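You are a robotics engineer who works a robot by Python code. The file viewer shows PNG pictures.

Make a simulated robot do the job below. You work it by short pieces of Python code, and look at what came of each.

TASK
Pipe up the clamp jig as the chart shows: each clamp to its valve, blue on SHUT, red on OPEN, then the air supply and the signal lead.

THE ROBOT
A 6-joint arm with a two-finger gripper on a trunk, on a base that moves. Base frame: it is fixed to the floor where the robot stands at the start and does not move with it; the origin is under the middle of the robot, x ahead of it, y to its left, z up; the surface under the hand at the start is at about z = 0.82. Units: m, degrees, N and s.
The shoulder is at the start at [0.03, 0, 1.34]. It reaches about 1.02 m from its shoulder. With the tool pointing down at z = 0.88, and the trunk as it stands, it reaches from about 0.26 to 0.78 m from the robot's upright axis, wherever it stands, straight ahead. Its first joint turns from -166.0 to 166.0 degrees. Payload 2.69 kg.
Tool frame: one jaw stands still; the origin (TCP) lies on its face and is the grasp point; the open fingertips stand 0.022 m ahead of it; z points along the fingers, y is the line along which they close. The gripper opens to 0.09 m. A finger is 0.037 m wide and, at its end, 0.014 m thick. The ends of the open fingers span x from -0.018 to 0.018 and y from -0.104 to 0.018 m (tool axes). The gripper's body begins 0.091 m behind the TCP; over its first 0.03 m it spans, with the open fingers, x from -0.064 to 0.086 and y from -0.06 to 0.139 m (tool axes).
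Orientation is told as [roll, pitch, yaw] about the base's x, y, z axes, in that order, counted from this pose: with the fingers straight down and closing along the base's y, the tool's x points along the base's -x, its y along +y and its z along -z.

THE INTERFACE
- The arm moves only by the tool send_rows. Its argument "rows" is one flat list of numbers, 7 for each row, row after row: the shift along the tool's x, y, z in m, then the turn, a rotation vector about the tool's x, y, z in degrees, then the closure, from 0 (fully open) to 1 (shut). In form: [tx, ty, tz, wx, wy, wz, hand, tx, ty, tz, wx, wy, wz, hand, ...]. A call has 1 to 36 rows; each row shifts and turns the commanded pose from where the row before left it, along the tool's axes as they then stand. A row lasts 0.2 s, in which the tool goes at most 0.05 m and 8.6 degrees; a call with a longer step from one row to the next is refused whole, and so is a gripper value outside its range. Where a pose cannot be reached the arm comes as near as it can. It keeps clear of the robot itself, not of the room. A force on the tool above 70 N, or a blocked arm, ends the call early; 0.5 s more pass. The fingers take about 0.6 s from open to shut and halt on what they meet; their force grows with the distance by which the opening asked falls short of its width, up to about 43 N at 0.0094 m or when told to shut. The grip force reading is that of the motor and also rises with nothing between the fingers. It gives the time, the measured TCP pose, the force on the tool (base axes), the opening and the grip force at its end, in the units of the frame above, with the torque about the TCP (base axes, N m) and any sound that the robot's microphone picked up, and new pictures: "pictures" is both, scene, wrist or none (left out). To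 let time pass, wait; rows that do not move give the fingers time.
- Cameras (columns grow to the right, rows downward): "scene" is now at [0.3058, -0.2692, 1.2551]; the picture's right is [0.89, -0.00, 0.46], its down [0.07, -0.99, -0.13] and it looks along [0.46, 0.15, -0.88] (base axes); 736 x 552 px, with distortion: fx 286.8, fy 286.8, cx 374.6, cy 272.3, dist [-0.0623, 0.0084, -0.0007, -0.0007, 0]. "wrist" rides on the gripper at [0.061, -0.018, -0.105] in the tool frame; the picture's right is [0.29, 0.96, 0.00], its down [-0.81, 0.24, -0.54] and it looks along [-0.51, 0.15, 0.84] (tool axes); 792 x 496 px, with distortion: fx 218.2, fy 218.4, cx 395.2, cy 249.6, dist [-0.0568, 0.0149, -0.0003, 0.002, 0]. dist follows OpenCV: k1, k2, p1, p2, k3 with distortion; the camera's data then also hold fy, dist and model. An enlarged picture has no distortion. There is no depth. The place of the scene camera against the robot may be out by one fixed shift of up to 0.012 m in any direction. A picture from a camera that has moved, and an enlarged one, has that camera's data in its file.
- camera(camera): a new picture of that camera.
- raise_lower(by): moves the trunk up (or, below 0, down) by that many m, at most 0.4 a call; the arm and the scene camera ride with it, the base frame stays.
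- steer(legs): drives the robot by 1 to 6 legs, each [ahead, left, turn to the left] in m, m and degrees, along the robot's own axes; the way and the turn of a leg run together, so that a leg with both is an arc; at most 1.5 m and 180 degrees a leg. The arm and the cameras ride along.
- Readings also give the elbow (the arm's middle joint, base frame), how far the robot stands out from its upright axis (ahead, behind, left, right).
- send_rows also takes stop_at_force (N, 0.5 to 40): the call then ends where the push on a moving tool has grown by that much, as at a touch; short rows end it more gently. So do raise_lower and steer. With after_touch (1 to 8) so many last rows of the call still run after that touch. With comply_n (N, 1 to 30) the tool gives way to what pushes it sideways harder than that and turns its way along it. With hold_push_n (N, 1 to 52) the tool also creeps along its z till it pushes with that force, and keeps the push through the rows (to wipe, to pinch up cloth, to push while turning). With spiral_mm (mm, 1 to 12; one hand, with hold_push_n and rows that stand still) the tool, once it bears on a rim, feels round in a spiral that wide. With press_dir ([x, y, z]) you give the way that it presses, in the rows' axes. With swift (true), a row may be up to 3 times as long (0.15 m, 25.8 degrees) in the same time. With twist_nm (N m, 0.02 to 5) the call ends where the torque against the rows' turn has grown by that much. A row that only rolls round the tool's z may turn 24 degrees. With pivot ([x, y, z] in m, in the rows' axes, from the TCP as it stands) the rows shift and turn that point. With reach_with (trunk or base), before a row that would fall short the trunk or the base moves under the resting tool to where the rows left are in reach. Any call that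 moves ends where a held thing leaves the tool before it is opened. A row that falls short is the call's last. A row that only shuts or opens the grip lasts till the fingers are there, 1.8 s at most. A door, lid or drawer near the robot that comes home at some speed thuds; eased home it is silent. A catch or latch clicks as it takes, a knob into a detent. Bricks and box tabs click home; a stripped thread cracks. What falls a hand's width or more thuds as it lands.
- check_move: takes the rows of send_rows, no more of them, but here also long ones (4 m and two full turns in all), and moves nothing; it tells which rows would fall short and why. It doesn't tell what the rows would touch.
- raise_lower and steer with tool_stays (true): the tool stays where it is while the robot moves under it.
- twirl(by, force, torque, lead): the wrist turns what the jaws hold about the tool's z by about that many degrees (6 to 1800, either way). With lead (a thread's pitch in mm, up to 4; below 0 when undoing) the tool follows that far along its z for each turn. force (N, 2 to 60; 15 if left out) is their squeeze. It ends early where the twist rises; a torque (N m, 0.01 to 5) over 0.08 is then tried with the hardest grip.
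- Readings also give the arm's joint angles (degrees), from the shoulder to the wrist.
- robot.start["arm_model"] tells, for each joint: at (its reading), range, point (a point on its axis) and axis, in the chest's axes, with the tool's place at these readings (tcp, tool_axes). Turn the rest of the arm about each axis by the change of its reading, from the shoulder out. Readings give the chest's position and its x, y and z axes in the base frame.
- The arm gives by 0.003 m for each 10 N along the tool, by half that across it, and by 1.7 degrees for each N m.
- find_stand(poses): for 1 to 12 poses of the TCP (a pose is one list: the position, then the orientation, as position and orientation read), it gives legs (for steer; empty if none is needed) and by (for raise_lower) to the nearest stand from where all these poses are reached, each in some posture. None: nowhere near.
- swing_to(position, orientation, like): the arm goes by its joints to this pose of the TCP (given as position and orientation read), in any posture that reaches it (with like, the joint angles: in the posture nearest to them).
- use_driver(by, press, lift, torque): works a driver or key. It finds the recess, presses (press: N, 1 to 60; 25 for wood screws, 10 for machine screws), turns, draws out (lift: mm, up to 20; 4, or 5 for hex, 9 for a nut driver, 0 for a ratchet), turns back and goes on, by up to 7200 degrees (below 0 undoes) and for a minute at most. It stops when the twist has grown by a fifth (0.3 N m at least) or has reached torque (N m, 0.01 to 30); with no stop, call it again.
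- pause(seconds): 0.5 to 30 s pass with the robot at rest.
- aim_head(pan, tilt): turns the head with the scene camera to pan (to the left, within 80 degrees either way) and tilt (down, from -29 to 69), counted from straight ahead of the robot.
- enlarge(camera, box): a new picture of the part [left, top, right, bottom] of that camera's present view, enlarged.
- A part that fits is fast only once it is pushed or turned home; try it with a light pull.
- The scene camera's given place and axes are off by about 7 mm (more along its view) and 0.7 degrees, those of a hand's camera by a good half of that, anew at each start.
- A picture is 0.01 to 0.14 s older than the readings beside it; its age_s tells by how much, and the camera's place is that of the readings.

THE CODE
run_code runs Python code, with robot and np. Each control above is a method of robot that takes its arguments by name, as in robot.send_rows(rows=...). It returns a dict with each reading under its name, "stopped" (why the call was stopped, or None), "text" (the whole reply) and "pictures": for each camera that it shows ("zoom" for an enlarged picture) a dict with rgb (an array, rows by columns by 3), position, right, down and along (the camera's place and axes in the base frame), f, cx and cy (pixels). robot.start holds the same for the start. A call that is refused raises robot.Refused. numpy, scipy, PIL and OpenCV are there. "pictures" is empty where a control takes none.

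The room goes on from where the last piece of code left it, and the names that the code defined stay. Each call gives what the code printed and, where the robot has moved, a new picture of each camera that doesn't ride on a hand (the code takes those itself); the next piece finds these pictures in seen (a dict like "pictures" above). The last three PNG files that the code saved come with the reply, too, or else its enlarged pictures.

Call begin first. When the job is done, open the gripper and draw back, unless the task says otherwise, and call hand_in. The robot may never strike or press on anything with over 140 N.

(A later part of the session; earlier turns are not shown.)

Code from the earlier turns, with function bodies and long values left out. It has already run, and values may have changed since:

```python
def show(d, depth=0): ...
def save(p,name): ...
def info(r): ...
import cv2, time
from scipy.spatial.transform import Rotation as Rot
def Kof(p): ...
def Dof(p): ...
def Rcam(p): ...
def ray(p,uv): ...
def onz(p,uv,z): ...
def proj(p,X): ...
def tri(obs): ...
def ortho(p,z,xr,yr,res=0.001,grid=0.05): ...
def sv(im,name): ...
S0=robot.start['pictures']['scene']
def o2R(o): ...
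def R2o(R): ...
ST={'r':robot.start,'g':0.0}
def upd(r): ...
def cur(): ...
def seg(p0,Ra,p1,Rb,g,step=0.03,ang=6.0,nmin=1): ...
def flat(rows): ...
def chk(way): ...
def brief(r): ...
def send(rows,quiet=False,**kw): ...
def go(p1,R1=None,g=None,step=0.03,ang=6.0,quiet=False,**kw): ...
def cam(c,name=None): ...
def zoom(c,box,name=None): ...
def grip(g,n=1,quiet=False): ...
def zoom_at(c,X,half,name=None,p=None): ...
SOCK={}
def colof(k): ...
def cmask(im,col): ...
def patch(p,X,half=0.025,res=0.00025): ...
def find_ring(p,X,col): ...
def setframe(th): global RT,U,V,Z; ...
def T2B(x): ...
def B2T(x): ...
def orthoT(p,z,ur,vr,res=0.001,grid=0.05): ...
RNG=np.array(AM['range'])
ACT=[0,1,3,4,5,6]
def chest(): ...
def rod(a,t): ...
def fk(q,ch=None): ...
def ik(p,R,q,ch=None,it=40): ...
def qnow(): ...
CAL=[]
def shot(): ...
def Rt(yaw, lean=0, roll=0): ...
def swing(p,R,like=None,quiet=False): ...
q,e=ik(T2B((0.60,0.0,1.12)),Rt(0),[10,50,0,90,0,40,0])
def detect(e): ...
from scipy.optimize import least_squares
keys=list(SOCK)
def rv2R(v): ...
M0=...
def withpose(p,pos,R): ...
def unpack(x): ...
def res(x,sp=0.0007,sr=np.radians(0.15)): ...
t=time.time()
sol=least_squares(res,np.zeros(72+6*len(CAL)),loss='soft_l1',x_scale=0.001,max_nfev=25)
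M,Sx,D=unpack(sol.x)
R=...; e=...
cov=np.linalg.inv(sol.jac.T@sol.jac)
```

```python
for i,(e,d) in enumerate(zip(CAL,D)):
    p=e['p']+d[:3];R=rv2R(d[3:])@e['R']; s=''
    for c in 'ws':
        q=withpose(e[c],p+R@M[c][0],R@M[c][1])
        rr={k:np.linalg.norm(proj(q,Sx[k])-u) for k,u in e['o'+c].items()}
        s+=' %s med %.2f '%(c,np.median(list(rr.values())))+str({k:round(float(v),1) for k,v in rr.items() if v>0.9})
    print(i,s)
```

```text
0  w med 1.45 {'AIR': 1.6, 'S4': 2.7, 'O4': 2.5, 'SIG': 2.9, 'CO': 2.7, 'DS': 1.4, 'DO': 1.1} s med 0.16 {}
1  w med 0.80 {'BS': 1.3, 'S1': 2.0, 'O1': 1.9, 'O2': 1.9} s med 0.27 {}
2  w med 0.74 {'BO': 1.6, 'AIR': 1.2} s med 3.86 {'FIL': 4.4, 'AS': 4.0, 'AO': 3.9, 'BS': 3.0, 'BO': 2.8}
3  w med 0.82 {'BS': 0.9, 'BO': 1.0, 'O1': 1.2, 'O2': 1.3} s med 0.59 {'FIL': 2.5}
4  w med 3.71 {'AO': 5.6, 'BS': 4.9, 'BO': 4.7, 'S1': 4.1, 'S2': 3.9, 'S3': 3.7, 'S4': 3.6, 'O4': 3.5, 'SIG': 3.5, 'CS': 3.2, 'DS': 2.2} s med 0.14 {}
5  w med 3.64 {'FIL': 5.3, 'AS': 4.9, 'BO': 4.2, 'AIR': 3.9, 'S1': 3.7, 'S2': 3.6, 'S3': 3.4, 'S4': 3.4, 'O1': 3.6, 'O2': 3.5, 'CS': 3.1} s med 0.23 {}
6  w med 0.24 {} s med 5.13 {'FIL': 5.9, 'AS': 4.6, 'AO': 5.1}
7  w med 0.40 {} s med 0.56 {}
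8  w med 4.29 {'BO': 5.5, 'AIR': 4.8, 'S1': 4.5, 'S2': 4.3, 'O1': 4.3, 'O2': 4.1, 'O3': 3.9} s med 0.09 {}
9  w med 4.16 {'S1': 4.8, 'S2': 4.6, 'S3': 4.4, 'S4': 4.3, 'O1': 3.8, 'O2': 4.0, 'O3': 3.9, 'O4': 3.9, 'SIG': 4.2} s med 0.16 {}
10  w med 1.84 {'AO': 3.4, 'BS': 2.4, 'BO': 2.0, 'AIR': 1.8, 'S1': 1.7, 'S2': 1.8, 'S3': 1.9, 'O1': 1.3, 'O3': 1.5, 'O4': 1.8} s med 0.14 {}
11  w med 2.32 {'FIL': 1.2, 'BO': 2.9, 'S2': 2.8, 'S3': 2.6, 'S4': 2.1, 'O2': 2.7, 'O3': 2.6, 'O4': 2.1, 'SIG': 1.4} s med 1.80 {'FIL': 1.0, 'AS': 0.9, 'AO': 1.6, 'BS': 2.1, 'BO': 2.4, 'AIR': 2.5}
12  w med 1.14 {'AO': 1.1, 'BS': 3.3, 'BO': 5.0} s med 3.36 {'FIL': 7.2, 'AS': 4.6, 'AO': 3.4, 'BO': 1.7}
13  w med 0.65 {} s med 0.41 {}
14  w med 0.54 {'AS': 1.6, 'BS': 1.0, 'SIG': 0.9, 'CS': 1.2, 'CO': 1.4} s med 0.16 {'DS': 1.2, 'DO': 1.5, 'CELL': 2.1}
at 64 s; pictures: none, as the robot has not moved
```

```python
JV=dict(FIL=.2348,AS=.1373,AO=.1013,BS=.0323,BO=-.0037,AIR=-.0783,S1=-.1202,S2=-.16,S3=-.1999,S4=-.2397,SIG=-.2814,CS=-.356,CO=-.392,DS=-.461,DO=-.497,CELL=-.5945)
JM={k:T2B((0.7028+(-0.16-v)*0.002,v,0.87)) for k,v in JV.items()}
for i in '1234': JM['O'+i]=JM['S'+i]+0.0438*U
def pnp(p,obs):
    X=np.array([JM[k] for k in obs]);u=np.array(list(obs.values()))
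    f=lambda x:(proj(withpose(p,p['position']+x[:3],Rcam(p)@rv2R(x[3:])),X)-u).ravel()
    s=least_squares(f,np.zeros(6),x_scale=0.001)
    return s.x,np.sqrt(np.mean(s.fun**2)),np.sqrt(np.diag(np.linalg.inv(s.jac.T@s.jac)))*0.1
for c in 'ws':
    for i,e in enumerate(CAL):
        if not any(k[0]=='O' for k in e['o'+c]): continue
        x,rms,sd=pnp(e[c],e['o'+c])
        print(c,i,'base',np.round(x[:3]*1e3,1),'tool',np.round(e['R'].T@x[:3]*1e3,1),'rot',np.round(np.degrees(x[3:]),2),'rms %.2f'%rms,'sd %.1f'%(1e3*sd[:3].max()),len(e['o'+c]))
```

```text
w 0 base [ 0.3  3.1 -1.2] tool [-0.3  3.1  1.2] rot [0.52 0.15 0.56] rms 0.14 sd 2.0 11
w 1 base [-2.6  2.4 -1.8] tool [3.1 1.8 1.8] rot [ 0.14 -0.    0.26] rms 0.14 sd 0.9 11
w 2 base [-1.6 -0.1 -1.5] tool [1.8 0.4 1.2] rot [-0.04  0.16  0.39] rms 0.10 sd 0.7 8
w 3 base [1.  0.  1.4] tool [-0.3  0.8 -1.5] rot [ 0.7  -0.21 -0.05] rms 0.07 sd 1.5 8
w 4 base [-3.9  2.6 -2. ] tool [ 2.4 -4.   2. ] rot [0.07 0.14 0.44] rms 0.05 sd 1.5 11
w 5 base [-4.6  4.8 -1.2] tool [ 4.6 -4.8  1.1] rot [-0.01  0.15  0.29] rms 0.05 sd 0.8 11
w 6 base [-4.7  1.6 -2. ] tool [ 5.2  0.5 -1.1] rot [-0.09 -0.18  0.55] rms 0.05 sd 0.4 10
w 7 base [-4.  -0.2 -1.6] tool [ 3.9 -1.1  1.6] rot [-0.04  0.1   0.24] rms 0.12 sd 2.1 11
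w 8 base [-4.8  3.6 -2.4] tool [ 3.4 -5.5  0.6] rot [-0.09  0.03  0.54] rms 0.03 sd 0.7 7
w 9 base [-4.8  2.4 -3.3] tool [ 3.3 -5.3  1.4] rot [0.07 0.28 0.73] rms 0.04 sd 0.3 9
w 10 base [-6.2  1.7 -6. ] tool [ 6.5 -4.3  4. ] rot [-0.64 -0.09  0.86] rms 0.06 sd 0.9 10
w 11 base [-2.   0.1 -2.7] tool [1.2 0.3 3.1] rot [-0.14  0.05  0.34] rms 0.04 sd 0.7 10
w 13 base [-1.4  1.8 -2.3] tool [1.8 1.4 2.3] rot [ 0.26 -0.    0.32] rms 0.15 sd 3.0 18
w 14 base [ 0.4  2.9 -0.5] tool [0.3 2.9 0.5] rot [0.35 0.08 0.38] rms 0.08 sd 1.7 17
s 0 base [1.3 1.7 0.3] tool [-1.3  1.7 -0.4] rot [-0.08 -0.28 -0.1 ] rms 0.06 sd 0.4 14
s 1 base [1.7 1.9 1. ] tool [-1.3  2.2 -1. ] rot [-0.18 -0.15 -0.09] rms 0.06 sd 0.3 9
s 3 base [3.1 0.4 3.3] tool [-0.9  2.7 -3.5] rot [ 0.19 -0.07 -0.35] rms 0.05 sd 0.7 7
s 4 base [ 5.1 -1.5  1.2] tool [-1.2  5.2 -1.2] rot [-0.12 -0.48  0.05] rms 0.06 sd 0.3 15
s 5 base [ 4.7 -0.   2.9] tool [ 0.2  4.7 -2.9] rot [ 0.27 -0.27  0.04] rms 0.07 sd 0.3 8
s 7 base [ 0.5 -0.4  2.4] tool [-0.6 -0.3 -2.4] rot [ 0.07 -0.12 -0.14] rms 0.05 sd 0.9 10
s 8 base [ 5.7 -1.4  0.8] tool [-0.5  5.8 -0.6] rot [-0.2  -0.4  -0.05] rms 0.07 sd 0.3 14
s 9 base [ 4.9 -1.4  1.1] tool [-1.   5.1 -0.6] rot [-0.15 -0.64  0.01] rms 0.07 sd 0.2 11
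s 10 base [4.  0.3 0.1] tool [-1.8  3.5  0.5] rot [-0.19  0.02  0.41] rms 0.07 sd 0.3 15
s 13 base [ 1.  -0.1  1. ] tool [-1.   0.1 -1. ] rot [ 0.04 -0.17 -0.03] rms 0.06 sd 0.9 15
s 14 base [5.3 2.2 1.6] tool [-4.8  3.3 -1.2] rot [-0.29 -0.75 -0.09] rms 0.11 sd 1.3 16
at 64 s; pictures: none, as the robot has not moved
```

```python
def lm(f,x,it=8,eps=1e-6):
    for _ in range(it):
        r=f(x); J=np.array([(f(x+eps*np.eye(len(x))[i])-r)/eps for i in range(len(x))]).T
        w=1/np.sqrt(1+(r/2.5)**2) if _>1 else np.ones(len(r))
        dx=-np.linalg.lstsq(J*w[:,None],r*w,rcond=None)[0]; x=x+dx
        if np.abs(dx).max()<2e-6 and _>2: break
    return x,f(x),J
def unpack(x):
    M={c:(M0[c][0]+x[6*i:6*i+3],M0[c][1]@rv2R(x[6*i+3:6*i+6])) for i,c in enumerate('ws')}
    b={'w':np.zeros(3),'s':x[12:15]}
    c0=JM['S2']; Rj=rv2R([0,0,x[18]])
    Sx={k:c0+x[15:18]+Rj@(JM[k]-c0+V*x[20+i]+(U*x[19] if k[0]=='O' else 0)) for i,k in enumerate(keys)}
    return M,b,Sx,x[40:].reshape(-1,6)
def res(x,sp=0.0007,sr=np.radians(0.12)):
    M,b,Sx,D=unpack(x); out=[]
    for e,d in zip(CAL,D):
        p=e['p']+d[:3];R=rv2R(d[3:])@e['R']
        for c in 'ws':
            if not e['o'+c]: continue
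            q=withpose(e[c],p+R@M[c][0]+b[c],R@M[c][1])
            out.append(((proj(q,np.array([Sx[k] for k in e['o'+c]]))-np.array(list(e['o'+c].values())))/0.12).ravel())
    out.append(x[20:40]/0.003)
    out.append((D[:,:3]/sp).ravel());out.append((D[:,3:]/sr).ravel())
    return np.concatenate(out)
x,r_,J=lm(res,np.zeros(40+6*len(CAL)))
M,BS_,Sx,D=unpack(x); print(np.sum(r_**2),len(r_),np.median(np.abs(r_[:-6*len(CAL)-20]))*0.12,BS_)
for c in 'ws': print(c,M[c][0],M[c][0]-M0[c][0],Rot.from_matrix(M0[c][1].T@M[c][1]).as_rotvec(degrees=True))
for k in keys: print(k,B2T(Sx[k]),end=';')
print()
for e,d in zip(CAL,D):
    p=e['p']+d[:3];R=rv2R(d[3:])@e['R']
    print(np.round(d[:3]*1e3,1),np.round(np.degrees(d[3:]),2),'| w',np.round(1e3*(e['w']['position']-p-R@M0['w'][0]),1),'| s',np.round(1e3*(e['s']['position']-p-R@M0['s'][0]),1))
print(np.sqrt(np.diag(np.linalg.inv(J.T@J)))[:20])
```

```text
307.15635221626496 730 0.04411427491140785 {'w': array([0., 0., 0.]), 's': array([ 0.0055, -0.0038,  0.0038])}
w [ 0.0622 -0.0205 -0.1062] [ 0.0006 -0.0017 -0.0004] [-0.0313  0.0933  0.2607]
s [ 0.0015  0.1176 -0.0524] [0.0014 0.0028 0.0001] [-0.2136 -0.2947 -0.1314]
FIL [0.7046 0.233  0.8718];AS [0.705  0.136  0.8718];AO [0.7051 0.0999 0.8718];BS [0.7054 0.0309 0.8718];BO [ 0.7055 -0.0051  0.8718];AIR [ 0.7058 -0.0801  0.8718];S1 [ 0.706  -0.1221  0.8718];S2 [ 0.7062 -0.1622  0.8718];S3 [ 0.7063 -0.2022  0.8718];S4 [ 0.7065 -0.2422  0.8718];O1 [ 0.75   -0.1219  0.8718];O2 [ 0.7501 -0.162   0.8718];O3 [ 0.7503 -0.2021  0.8718];O4 [ 0.7504 -0.2421  0.8718];SIG [ 0.7066 -0.2842  0.8718];CS [ 0.7069 -0.3593  0.8718];CO [ 0.7071 -0.3953  0.8718];DS [ 0.7074 -0.4643  0.8718];DO [ 0.7075 -0.5003  0.8718];CELL [ 0.7079 -0.5971  0.8718];
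[0.1 1.2 0. ] [0.05 0.12 0.1 ] | w [-1.1 -0.4  0. ] | s [-0.3 -0.4  0.2]
[-0.5  0.1 -0.1] [-0.13  0.12  0.01] | w [-0.4 -1.1 -0.4] | s [-0.3 -0.8  0.1]
[0.5 0.2 0.3] [-0.11  0.01 -0.08] | w [-1.3 -0.1 -0.7] | s [-0.2 -0.4 -0.2]
[ 1.5 -0.8  0.2] [-0.1  -0.04  0.31] | w [-1.2  0.3 -1.3] | s [-0.6 -0.3 -0.4]
[0.  0.4 0.1] [ 0.   -0.06  0.1 ] | w [-1.   0.1 -0.4] | s [0.  0.5 0.1]
[-1.4 -0.1 -0.3] [-0.23 -0.04 -0.01] | w [ 0.7 -2.7  0.2] | s [ 0.1 -1.1 -0.1]
[ 0.4  0.2 -0.4] [ 0.05  0.   -0.36] | w [ 0.9 -1.3  0.1] | s [-0.4  0.2  0.5]
[-0.6 -0.   1.5] [-0.07  0.08  0.04] | w [ 0.2  1.4 -0.9] | s [ 0.1  0.2 -0.5]
[-0.1 -0.5 -0.4] [ 0.02 -0.01  0.12] | w [ 0.4 -0.7 -0.8] | s [-0.3 -0.1 -0.2]
[-0.9  0.2  0.2] [ 0.25 -0.21  0.05] | w [0.1 0.7 0.1] | s [ 0.5  0.1 -0.8]
[ 0.7  0.3 -1.2] [-0.17 -0.16 -0.37] | w [0.1 0.1 2.2] | s [-0.2  0.4  0.9]
[ 0.3 -0.3  0. ] [-0.03  0.04 -0.  ] | w [-1.1  0.   0.6] | s [-0.6  0.1  0.1]
[-0.1 -1.1 -0.1] [ 0.07 -0.02 -0.01] | w [0.4 1.1 1.4] | s [0.6 0.9 0.3]
[ 0.3  0.1 -0.3] [-0.01 -0.03 -0.05] | w [ 0.4 -0.1  0.4] | s [0.4 0.2 0.1]
[-0.2  0.1  1. ] [ 0.09 -0.03  0.03] | w [-1.1  0.5 -0.3] | s [-0.2  0.9 -0.6]
[0.0003 0.0003 0.0007 0.0007 0.0009 0.0011 0.0003 0.0003 0.0007 0.0006 0.0007 0.0013 0.     0.     0.0001 0.0003 0.0007 0.0008 0.0012 0.0001]
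at 64 s; pictures: none, as the robot has not moved
```

```python
SOCK=dict(Sx); ZS=0.8718
d=SOCK['FIL']-SOCK['CELL']; TH=np.arctan2(-d[0],d[1]); setframe(TH); print(np.degrees(TH)); print({k:np.round(B2T(v)[:2],4).tolist() for k,v in SOCK.items()})
DT={c:M0[c][1].T@(M[c][0]-M0[c][0]) for c in 'ws'}; DR={c:M0[c][1].T@M[c][1] for c in 'ws'}
def fix(p,c):
    c=c[0]; R=Rcam(p); q=withpose(p,np.array(p['position'])+R@DT[c]+BS_[c],R@DR[c]); q['cam']=c; return q
def cam(c,name=None):
    p=robot.camera(camera=c)['pictures'][c]
    if name: save(p,name)
    return fix(p,c)
def zoom(c,box,name=None):
    p=robot.enlarge(camera=c,box=[int(round(b)) for b in box])['pictures']['zoom']
    if name: save(p,name)
    return fix(p,c)
def head(pan,tilt): return upd(robot.aim_head(pan=pan,tilt=tilt))
def intool(p):
    # camera with its pose in the tool frame
    if p['cam']=='w': return withpose(p,M['w'][0],M['w'][1])
    t,R=cur(); return withpose(p,R.T@(p['position']-t),R.T@Rcam(p))
go(T2B((0.60,-0.05,1.16)),Rt(0),g=0.81,quiet=True)
FW=zoom('wrist',[270,165,470,345],'z1.png')
head(0,15); FS0=cam('scene','z2.png')
head(30,45); FS1=cam('scene','z3.png'); brief(ST['r'])
FWt,FS0t,FS1t=intool(FW),intool(FS0),intool(FS1)
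```

```text
-12.715917758946652
{'FIL': [0.7055, 0.2302], 'AS': [0.7055, 0.1331], 'AO': [0.7055, 0.0971], 'BS': [0.7055, 0.0281], 'BO': [0.7055, -0.008], 'AIR': [0.7055, -0.0829], 'S1': [0.7055, -0.1249], 'S2': [0.7055, -0.165], 'S3': [0.7055, -0.2051], 'S4': [0.7055, -0.245], 'O1': [0.7495, -0.1249], 'O2': [0.7495, -0.165], 'O3': [0.7495, -0.2051], 'O4': [0.7495, -0.2451], 'SIG': [0.7055, -0.287], 'CS': [0.7055, -0.3621], 'CO': [0.7055, -0.3981], 'DS': [0.7055, -0.4671], 'DO': [0.7055, -0.5031], 'CELL': [0.7055, -0.5999]}
clock: 69.2 | position: [0.5731, -0.1796, 1.158] | orientation: [-0.3, -0.4, -12.7] | force: [-0.2, -0.5, 0.6] | wrist_torque: [0.0, -0.02, 0.01] | width: 0.0166 | gripper_force: 0.0 | joint angles: [18.3, 37.0, 0.0, 98.8, -0.3, 43.5, -5.3]
at 69 s; pictures: scene, z1.png, z2.png, z3.png
```

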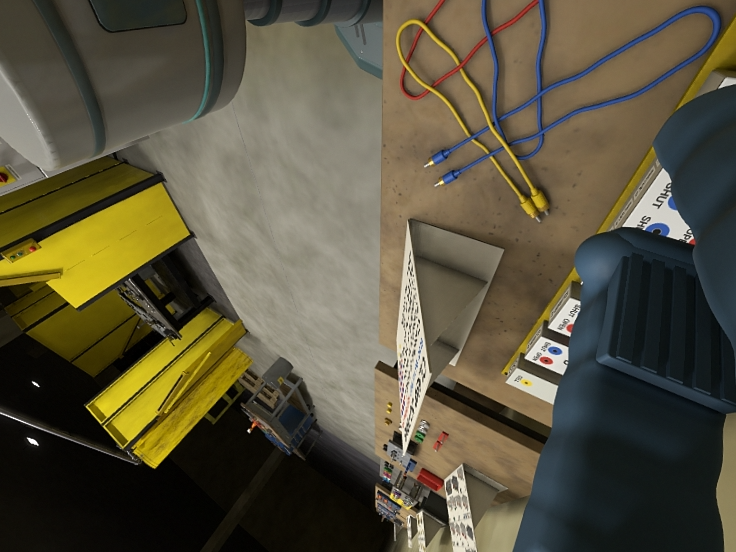

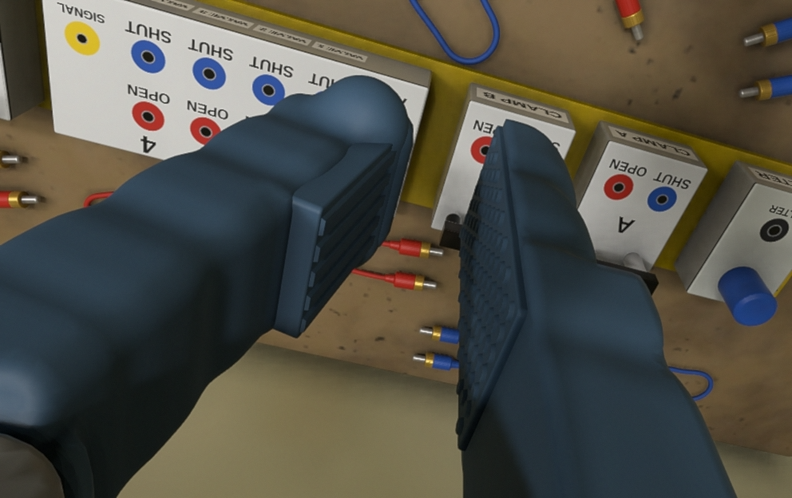

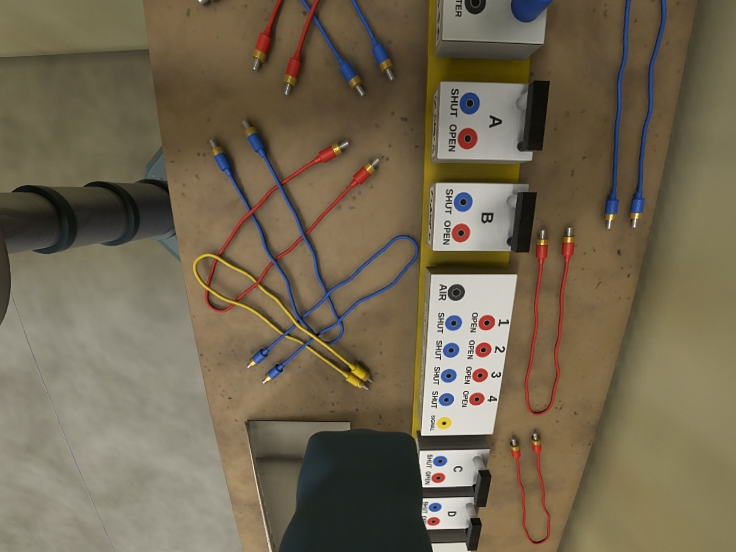

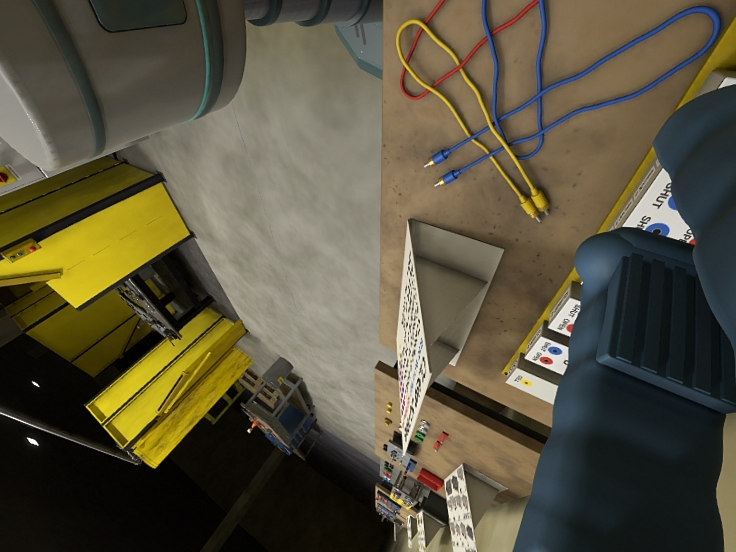

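```python
def sym(p,a,b):
    s=least_squares(lambda x:np.r_[proj(p,x)-a,proj(p,x*[-1,1,1])-b],[0.015,0,0],x_scale=0.001); return s.x,np.round(s.fun,1)
print('mov rear',sym(FWt,(322,210),(301,333)))
print('mov front',sym(FWt,(392,148),(385,240)))
print('fix rear',sym(FWt,(521,315),(458,445)))
print('fix front',sym(FWt,(500,127),(462,232)))
def onplane(p,uv,n,d0):
    d=ray(p,uv);o=np.array(p['position']);n=np.array(n,float); return o+d*(d0-o@n)/(d@n)
print(FS0t['position'],FS1t['position'])
for uv in [(309,440),(322,432),(365,430),(405,433),(416,442),(298,475),(422,475),(281,545),(434,545)]:
    print(uv,onplane(FS0t,uv,(0,1,0),0.006))
for uv in [(372,75),(410,115),(330,88)]: print('ball',[onplane(FWt,uv,(1,0,0),x) for x in (0.01,0.016)])
for uv in [(510,120),(545,133),(570,175),(596,262),(655,300)]: print('fixback',[onplane(FWt,uv,(1,0,0),x) for x in (0.012,0.018)])
print('mov pad rear -x', tri([(FWt,(301,333)),(FS1t,(606,364))]))
print('mov pad front -x', tri([(FWt,(385,240)),(FS1t,(625,257))]))
```

```text
mov rear (array([ 0.0129, -0.0285, -0.0288]), array([ 1.1,  0.2, -1.3, -0.3]))
mov front (array([ 0.011 , -0.0193,  0.003 ]), array([ 7.4,  1.9, -8.1, -2.1]))
fix rear (array([ 0.0144,  0.0012, -0.0448]), array([-1.9, -0.8,  2.2,  1. ]))
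fix front (array([0.0149, 0.0016, 0.0206]), array([-0.7, -0.2,  0.8,  0.3]))
[-0.0043  0.0855 -0.0536] [ 0.0443  0.0286 -0.0835]
(309, 440) [0.0182 0.006  0.0227]
(322, 432) [0.0144 0.006  0.0263]
(365, 430) [-0.0006  0.006   0.0274]
(405, 433) [-0.0145  0.006   0.0261]
(416, 442) [-0.0179  0.006   0.0222]
(298, 475) [0.0186 0.006  0.0097]
(422, 475) [-0.0181  0.006   0.01  ]
(281, 545) [ 0.0181  0.006  -0.0088]
(434, 545) [-0.0183  0.006  -0.0085]
ball [array([ 0.01  , -0.0305,  0.0451]), array([ 0.016 , -0.0293,  0.0277])]
ball [array([ 0.01  , -0.0187,  0.0253]), array([ 0.016 , -0.0189,  0.0102])]
ball [array([ 0.01  , -0.0381,  0.0282]), array([ 0.016 , -0.0361,  0.0128])]
fixback [array([0.012 , 0.0061, 0.0352]), array([0.018 , 0.003 , 0.0183])]
fixback [array([0.012 , 0.0154, 0.0331]), array([0.018 , 0.0111, 0.0164])]
fixback [array([0.012 , 0.0187, 0.0114]), array([ 0.018 ,  0.014 , -0.0027])]
fixback [array([ 0.012 ,  0.0181, -0.0225]), array([ 0.018 ,  0.0135, -0.0325])]
fixback [array([ 0.012 ,  0.0272, -0.0298]), array([ 0.018 ,  0.0215, -0.0389])]
mov pad rear -x (array([ 0.0124, -0.0243, -0.0442]), [array([ 29.2, -52.9]), array([23.5, 39.7])])
mov pad front -x (array([ 0.0128, -0.0154, -0.0197]), [array([ 26.2, -37.3]), array([23.1, 29.3])])
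at 69 s; pictures: none, as the robot has not moved
```

```python
print('mov pad rear +x', tri([(FWt,(322,210)),(FS1t,(606,364))]))
print('mov pad front +x', tri([(FWt,(392,148)),(FS1t,(625,257))]))
print('ball',tri([(FWt,(372,112)),(FS1t,(600,260))]))
grip(0.0,1,quiet=True); head(20,50)
a=cam('scene'); b=zoom('scene',[430,150,736,552],'z1.png'); FS2t=intool(b)
c=zoom('wrist',[130,140,290,290],'z2.png'); FW2t=intool(c)
```

```text
mov pad rear +x (array([ 0.0151, -0.0282, -0.0335]), [array([-1.2,  4.4]), array([-2.6, -2.4])])
mov pad front +x (array([ 0.0137, -0.0208, -0.0025]), [array([ 0.1, -0.3]), array([0.2, 0.2])])
ball (array([ 0.0177, -0.0262,  0.001 ]), [array([-0.8,  2. ]), array([-1.3, -0.9])])
at 71 s; pictures: scene, z1.png, z2.png
```

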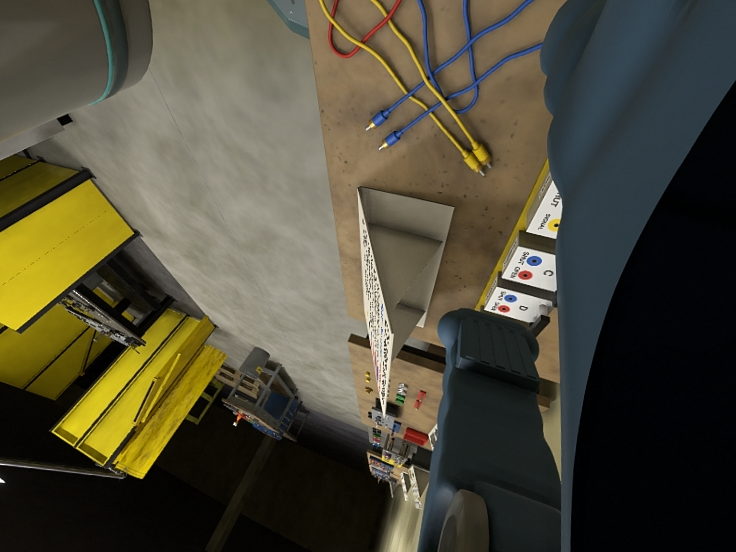

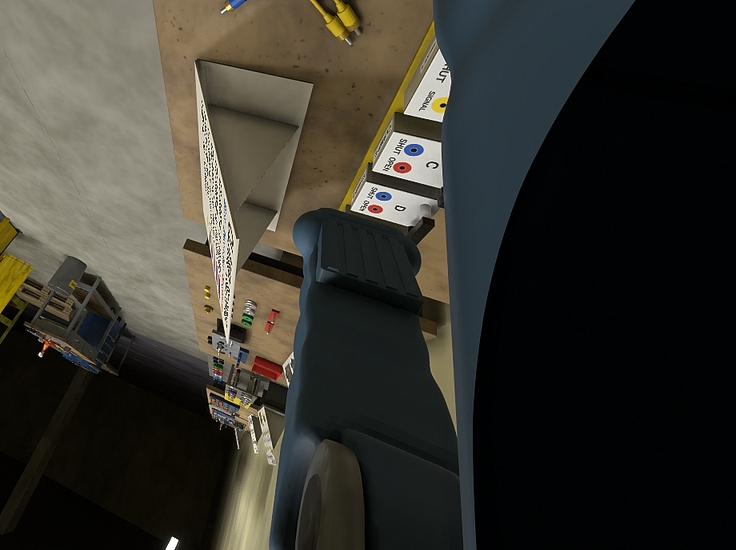

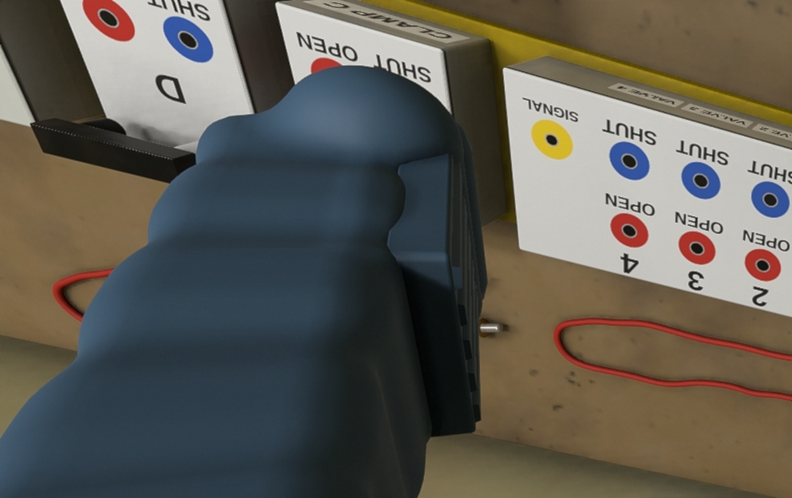

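```python
head(0,0)
def calcam(i,c):
    e=CAL[i];d=D[i];p=e['p']+d[:3];R=rv2R(d[3:])@e['R']
    q=withpose(e[c],p+R@M[c][0]+BS_[c],R@M[c][1]); q['cam']=c; return q
c7=calcam(7,'s'); c6=calcam(6,'s'); s0=fix(S0,'s'); c4=calcam(4,'s')
print('left wall floor',B2T(onz(c7,(5,168),0)),B2T(onz(c7,(150,163),0)))
def vline(obs):
    A=[];b=[]
    for p,uv in obs:
        d=B2T(ray(p,uv));o=B2T(p['position']);n=np.array([-d[1],d[0]]);n/=np.linalg.norm(n);A.append(n);b.append(n@o[:2]);print('  at v=.65 u=',o[0]+d[0]/d[1]*(0.65-o[1]),'slope',d[0]/d[1])
    return np.linalg.lstsq(np.array(A),np.array(b),rcond=None)[0]
print('corner',vline([(c6,(470,52)),(c6,(535,4)),(s0,(540,122)),(s0,(700,18))]))
print('table corner',B2T(tri([(c6,(512,95)),(s0,(539,139)),(c7,(664,15))])[0]))
sv(orthoT(c7,ZS,(0.62,0.86),(-0.2,0.32),res=0.0005,grid=0.02),'o1.png')
sv(orthoT(calcam(14,'s'),ZS,(0.62,0.86),(-0.68,-0.02),res=0.0005,grid=0.02),'o2.png')
print('knob top',B2T(tri([(c6,(437,270)),(c7,(537,152)),(s0,(503,156))])[0]))
print('bar A corner',B2T(tri([(c6,(451,407)),(c7,(550,237))])[0]),B2T(tri([(c6,(420,407)),(c7,(529,237))])[0]),B2T(tri([(c6,(450,512)),(c7,(550,302))])[0]))
print('plate corner',B2T(tri([(c6,(238,153)),(c7,(424,115))])[0]))
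```

```text
left wall floor [-1.076   0.5813  0.    ] [-0.3636  0.5773  0.    ]
  at v=.65 u= 1.0975475476265857 slope 1.1025014479892763
  at v=.65 u= 1.0928696694912678 slope 1.0913289535737989
  at v=.65 u= 1.1055862232588516 slope 0.8799522459733055
  at v=.65 u= 1.084583428203999 slope 0.8551057791888746
corner [1.0883 0.643 ]
table corner [0.991  0.4556 0.8261]
knob top [0.7647 0.2296 0.9012]
bar A corner [0.7731 0.1445 0.9074] [0.7572 0.1454 0.8972] [0.7675 0.0825 0.9147]
plate corner [0.6649 0.3015 0.8343]
at 73 s; pictures: scene, o1.png, o2.png
```

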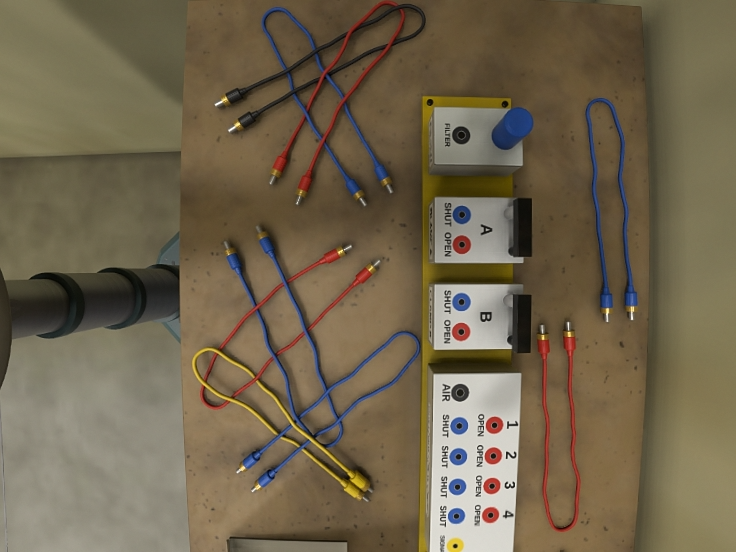

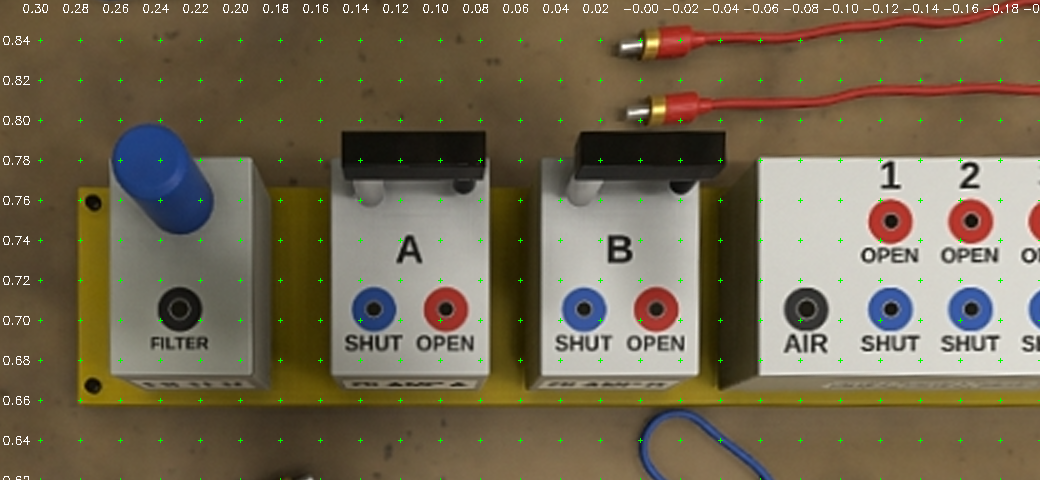

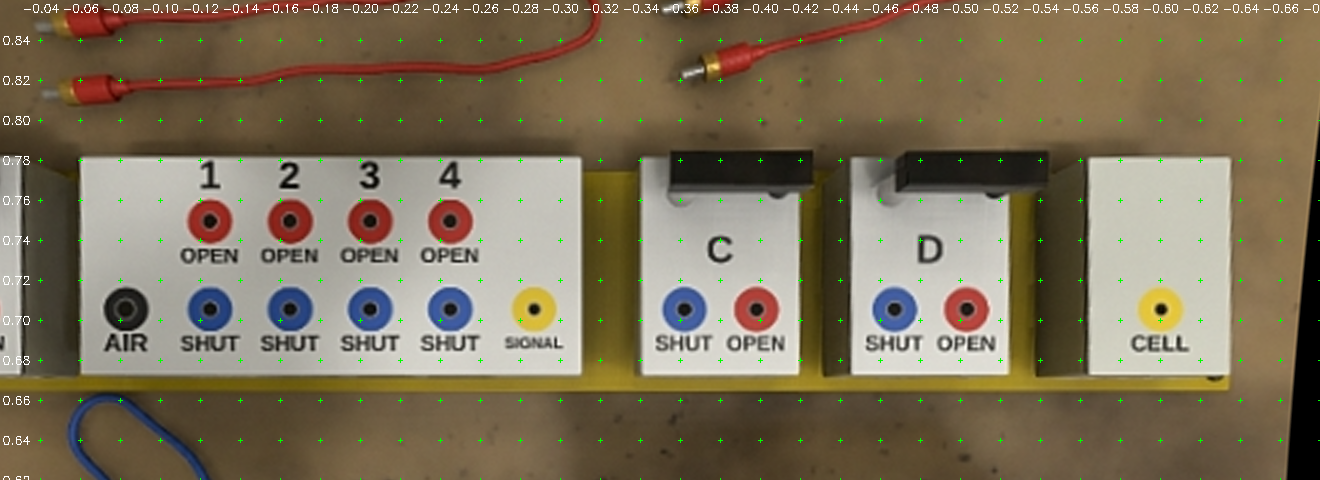

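```python
ZT=0.824
BOXES={'FILb':(.6725,.7825,.195,.265,.8,ZS),'Ab':(.6725,.7825,.075,.155,.8,ZS),'Bb':(.6725,.7825,-.03,.05,.8,ZS),'Vb':(.6725,.7825,-.31,-.06,.8,ZS),'Cb':(.6725,.7825,-.42,-.34,.8,ZS),'Db':(.6725,.7825,-.525,-.445,.8,ZS),'CELLb':(.6725,.7825,-.635,-.565,.8,ZS),
 'plate':(.663,.79,-.665,.302,.8,.834),'knob':(.742,.779,.212,.248,.8,.912),'barA':(.753,.776,.078,.148,.8,.914),'barB':(.753,.776,-.027,.043,.8,.914),'barC':(.753,.776,-.417,-.347,.8,.914),'barD':(.753,.776,-.522,-.452,.8,.914),
 'wall':(1.01,2,-3,3,0,3),'lwall':(-2,2,.57,2,0,3),'table':(.32,1.0,-.85,.46,.77,ZT)}
PLUGGED={}
TOFF=np.zeros(3)   # bench frame origin in the reported base frame
def T2B(x): return np.array(x,float)@RT.T+TOFF
def B2T(x): return (np.array(x,float)-TOFF)@RT
def sdbox(P,b):
    lo=np.array(b[0::2]);hi=np.array(b[1::2]);d=np.maximum(lo-P,P-hi)
    return np.linalg.norm(np.maximum(d,0),axis=-1)+np.minimum(d.max(-1),0)
def sdchart(P):
    T=np.array([(0.38,0.82),(0.565,0.82),(0.55,1.08)]);Q=P[:,[0,2]];ds=[];ins=np.ones(len(P),bool)
    for i in range(3):
        a,b=T[i],T[(i+1)%3];t=np.clip((Q-a)@(b-a)/((b-a)@(b-a)),0,1);ds.append(np.linalg.norm(Q-a-t[:,None]*(b-a),axis=1));ins&=((b-a)[0]*(Q-a)[:,1]-(b-a)[1]*(Q-a)[:,0])>0
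    d=np.min(ds,0)*np.where(ins,-1,1);dv=np.maximum(-0.77-P[:,1],P[:,1]+0.325)
    return np.hypot(np.maximum(d,0),np.maximum(dv,0))+np.minimum(np.maximum(d,dv),0)
def handpts(w):
    F=[];B=[]
    for x in(-.012,0,.012):
        for z in np.arange(.016,-.035,-.01): F.append((x,.007,z,.0065))
        for z in np.arange(-.04,-.1,-.012): F.append((x*.9,.012+(-.04-z)*.2,z,.012))
        a=np.array([-(w+.009),.008-max(0,w-.03)*.3]);b=np.array([-.065,-.075])
        for t in np.linspace(0,1,9): c=a+(b-a)*t;F.append((x*.85,c[0],c[1],.009+.008*t))
    for z in(-.116,-.14,-.17):
        for a in np.arange(0,360,30): B.append((.039*np.cos(np.radians(a)),.039*np.sin(np.radians(a)),z,.026))
    B+=[(.062,-.018,-.116,.026),(.062,-.018,-.14,.026),(0,.07,-.16,.035),(0,0,-.2,.05)]
    for z,r in((-.075,.028),(-.1,.03),(-.13,.033),(-.16,.038)): B.append((0,.113,z,r))
    return np.array(F),np.array(B)
def clear(p,R,w=0.03,q=None):
    F,B=handpts(w);F=np.c_[F[:,:3]@R.T+p,F[:,3]];B=np.c_[B[:,:3]@R.T+p,B[:,3]]
    if q is not None:
        _,_,pts,_=fk(q); B=np.vstack([B]+[np.r_[pts[3]+(pts[5]-pts[3])*t,0.065] for t in np.linspace(0,1,8)])
    out=[]
    for S_ in(F,B):
        P=B2T(S_[:,:3]);d={k:(sdbox(P,b)-S_[:,3]).min() for k,b in BOXES.items()};d['chart']=(sdchart(P)-S_[:,3]).min()
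        for k in PLUGGED:
            s=B2T(SOCK[k]);d['plug'+k]=(np.hypot(np.maximum(np.linalg.norm(P[:,:2]-s[:2],axis=1)-.008,0),np.maximum(P[:,2]-ZS-.036,0))-S_[:,3]).min()
        out.append(d)
    return out
def plan(way,w=None,q=None,start=None,verbose=True):
    p,R=cur() if start is None else start; q=qnow() if q is None else q; w=ST['r']['width'] if w is None else w
    mf={};mb={};lim=999;emax=0;jump=0;q5=999
    for p1,R1 in way:
        p1=np.array(p1,float);rv=Rot.from_matrix(R.T@R1).as_rotvec();n=int(max(1,np.linalg.norm(p1-p)/.015,np.degrees(np.linalg.norm(rv))/5))+1
        for t in np.arange(1,n+1)/n:
            pp=p+(p1-p)*t;RR=R@rv2R(rv*t);qn,e=ik(pp,RR,q);jump=max(jump,np.abs(qn-q).max());q=qn;emax=max(emax,e)
            lim=min(lim,np.minimum(q-RNG[:,0],RNG[:,1]-q)[ACT].min());q5=min(q5,abs(q[5]))
            f,b=clear(pp,RR,w,q)
            for k in f: mf[k]=min(mf.get(k,9),f[k]);mb[k]=min(mb.get(k,9),b[k])
        p,R=p1,R1
    top=lambda m:{k:round(float(v),3) for k,v in sorted(m.items(),key=lambda kv:kv[1])[:2]}
    if verbose: print('plan: fingers',top(mf),'body',top(mb),'lim %.0f q5 %.0f jump %.0f err %.4f'%(lim,q5,jump,emax),np.round(q).astype(int))
    return dict(f=min(mf.values()),b=min(mb.values()),lim=lim,err=emax,q=q,q5=q5,jump=jump,chart=min(mf['chart'],mb['chart']),wall=min(mf['wall'],mb['wall'],mb['lwall']))
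def path(way,g=None,fmin=0.003,bmin=0.012,step=0.03,ang=6.0,quiet=False,**kw):
    g=ST['g'] if g is None else g
    s=plan(way,w=max(ST['r']['width'],0.09*(1-g)),verbose=not quiet)
    if s['f']<fmin or s['b']<bmin or s['lim']<1.5 or s['err']>0.001 or s['jump']>20 or s['chart']<0.02 or s['wall']<0.012:
        if quiet: plan(way)
        raise RuntimeError('path refused by my check')
    p,R=cur();rows=[]
    for p1,R1 in way: rows+=seg(p,R,np.array(p1,float),R1,g,step,ang);p,R=np.array(p1,float),R1
    r=send(rows,quiet=quiet,**kw)
    if r['stopped'] and 'stop_at_force' not in kw: raise RuntimeError('stopped: '+str(r['stopped']))
    return r
grip(0.8,1,quiet=True)
path([(T2B((0.61,-0.17,0.95)),Rt(0)),(T2B((0.61,-0.17,0.865)),Rt(0))])
r=send([[0,0,0.001,0,0,0,0.8]]*30,stop_at_force=3)
r=upd(robot.pause(seconds=0.6)); brief(r)
w=zoom('wrist',[270,140,470,300],'z1.png')
go(cur()[0]+[0,0,0.05],quiet=True)
```

```text
plan: fingers {'table': 0.019, 'plate': 0.037} body {'Vb': 0.065, 'Bb': 0.068} lim 45 q5 27 jump 2 err 0.0000 [ 30  73   0  79   0  27 -17]
clock: 76.6 | position: [0.558, -0.3012, 0.8669] | orientation: [0.0, -0.1, -12.7] | force: [-0.6, 0.2, 0.3] | wrist_torque: [-0.02, 0.02, -0.02] | width: 0.0186 | gripper_force: 0.1 | joint angles: [29.7, 72.5, 0.0, 80.5, -0.1, 26.7, -16.9] | joints allow a turn about the tool's z of: [190.0, -150.0]
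clock: 82.6 | position: [0.5583, -0.301, 0.8419] | orientation: [0.0, -0.2, -12.7] | force: [-0.2, 0.5, 0.1] | wrist_torque: [0.0, 0.02, 0.03] | width: 0.0186 | gripper_force: 0.1 | joint angles: [29.7, 75.7, 0.0, 78.2, -0.1, 25.8, -16.9] | joints allow a turn about the tool's z of: [190.0, -150.0] | stopped in row 27: the force on the tool changed by as much as was asked; the commanded pose now lies on the row's line, as far along as the tool got
clock: 83.2 | position: [0.5581, -0.3011, 0.8419] | orientation: [0.0, -0.2, -12.7] | force: [1.6, 1.0, 1.1] | mean force: [0.82, 0.74, 0.78] | wrist_torque: [-0.01, -0.01, 0.0] | width: 0.0186 | gripper_force: 0.0 | joint angles: [29.7, 75.7, 0.0, 78.2, 0.0, 25.8, -17.0]
at 84 s; pictures: scene, z1.png
```

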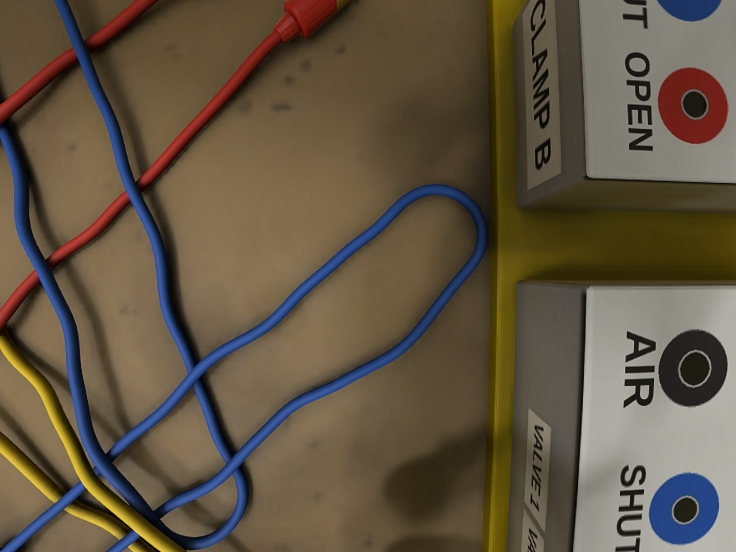

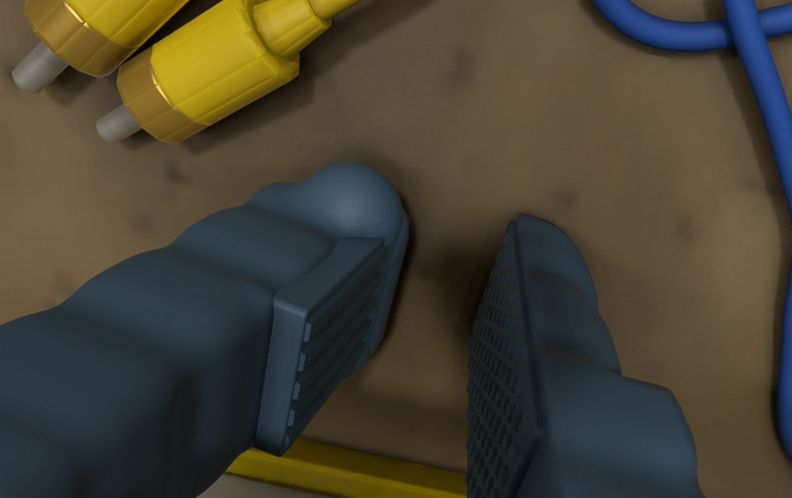

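```python
ZT=0.820; BOXES['table']=(.32,1.0,-.85,.46,.77,ZT); BOXES['plate']=(.663,.79,-.665,.302,.8,.830)
def camover(uv,z,yaw=0):
    R=Rt(yaw); p=T2B((uv[0],uv[1],z))-R@np.array([0,0.117,0]); return p,R
path([(cur()[0]+[0,0,0.12],Rt(0)),camover((0.48,-0.06),1.0)],quiet=True)
S=cam('scene')
Zm=zoom_at('scene',T2B((0.49,-0.15,ZT)),110,'z1.png',S)
Zm2=zoom_at('scene',T2B((0.44,-0.02,ZT)),150,'z2.png',S)
path([camover((0.52,0.33),1.0)],quiet=True)
S2=cam('scene')
Zl=zoom_at('scene',T2B((0.54,0.34,ZT)),200,'z3.png',S2)
```

```text
at 90 s; pictures: scene, z1.png, z2.png, z3.png
```

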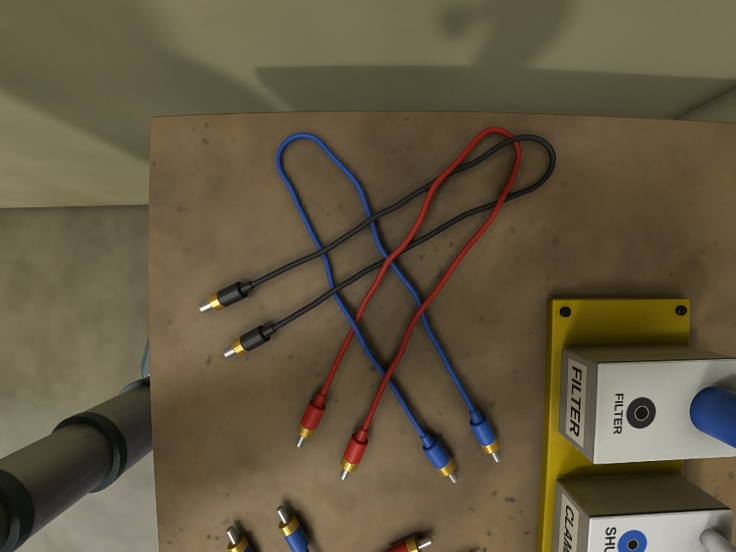

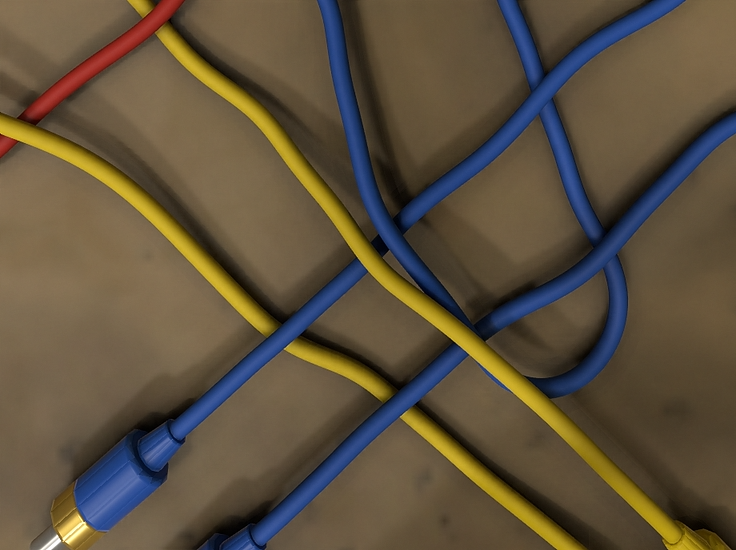

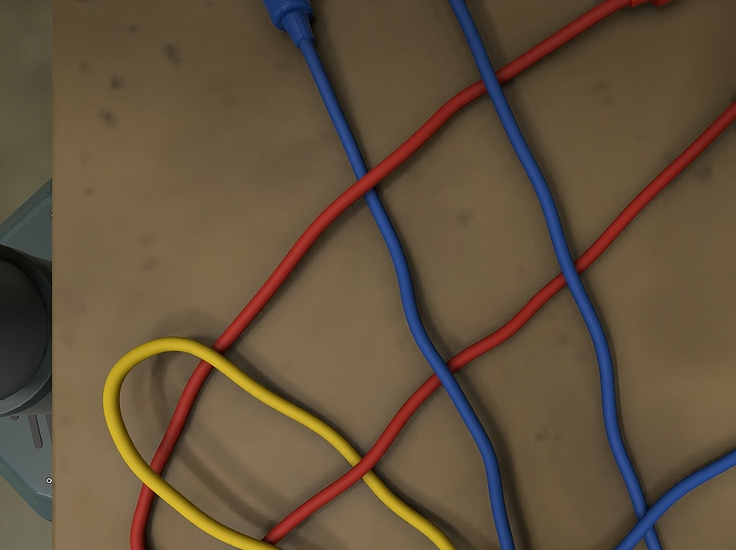

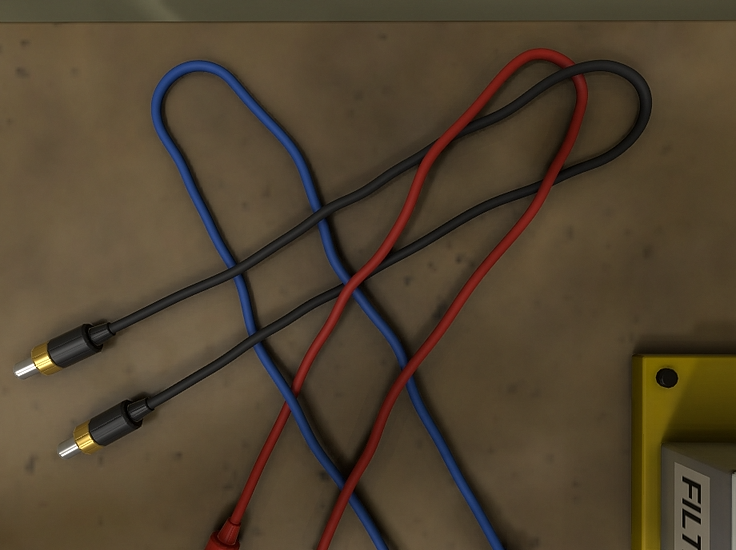

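```python
way=[(T2B((0.45,0.0,1.2)),Rt(0)),(T2B((0.30,-0.3,1.2)),Rt(-30)),(T2B((0.10,-0.45,1.18)),Rt(-60)),(T2B((0.08,-0.47,0.98)),Rt(-60))]
print(chk(way))
path(way)
head(0,-29); a=cam('scene','s1.png')
head(-50,-10); b=cam('scene','s2.png')
head(55,-29); c=cam('scene')
```

```text
every row is in reach
plan: fingers {'table': 0.168, 'FILb': 0.184} body {'lwall': 0.218, 'table': 0.238} lim 15 q5 16 jump 2 err 0.0000 [ 97  51   0 113   0  16 -24]
clock: 99.3 | position: [-0.0259, -0.4796, 0.9806] | orientation: [-0.1, 0.2, -72.6] | force: [0.2, -0.3, 0.2] | wrist_torque: [0.0, 0.01, -0.01] | width: 0.0186 | gripper_force: 0.0 | joint angles: [96.5, 50.2, 0.0, 113.4, -0.5, 16.3, -23.5] | joints allow a turn about the tool's z of: [190.0, -150.0]
at 104 s; pictures: scene, s1.png, s2.png
```

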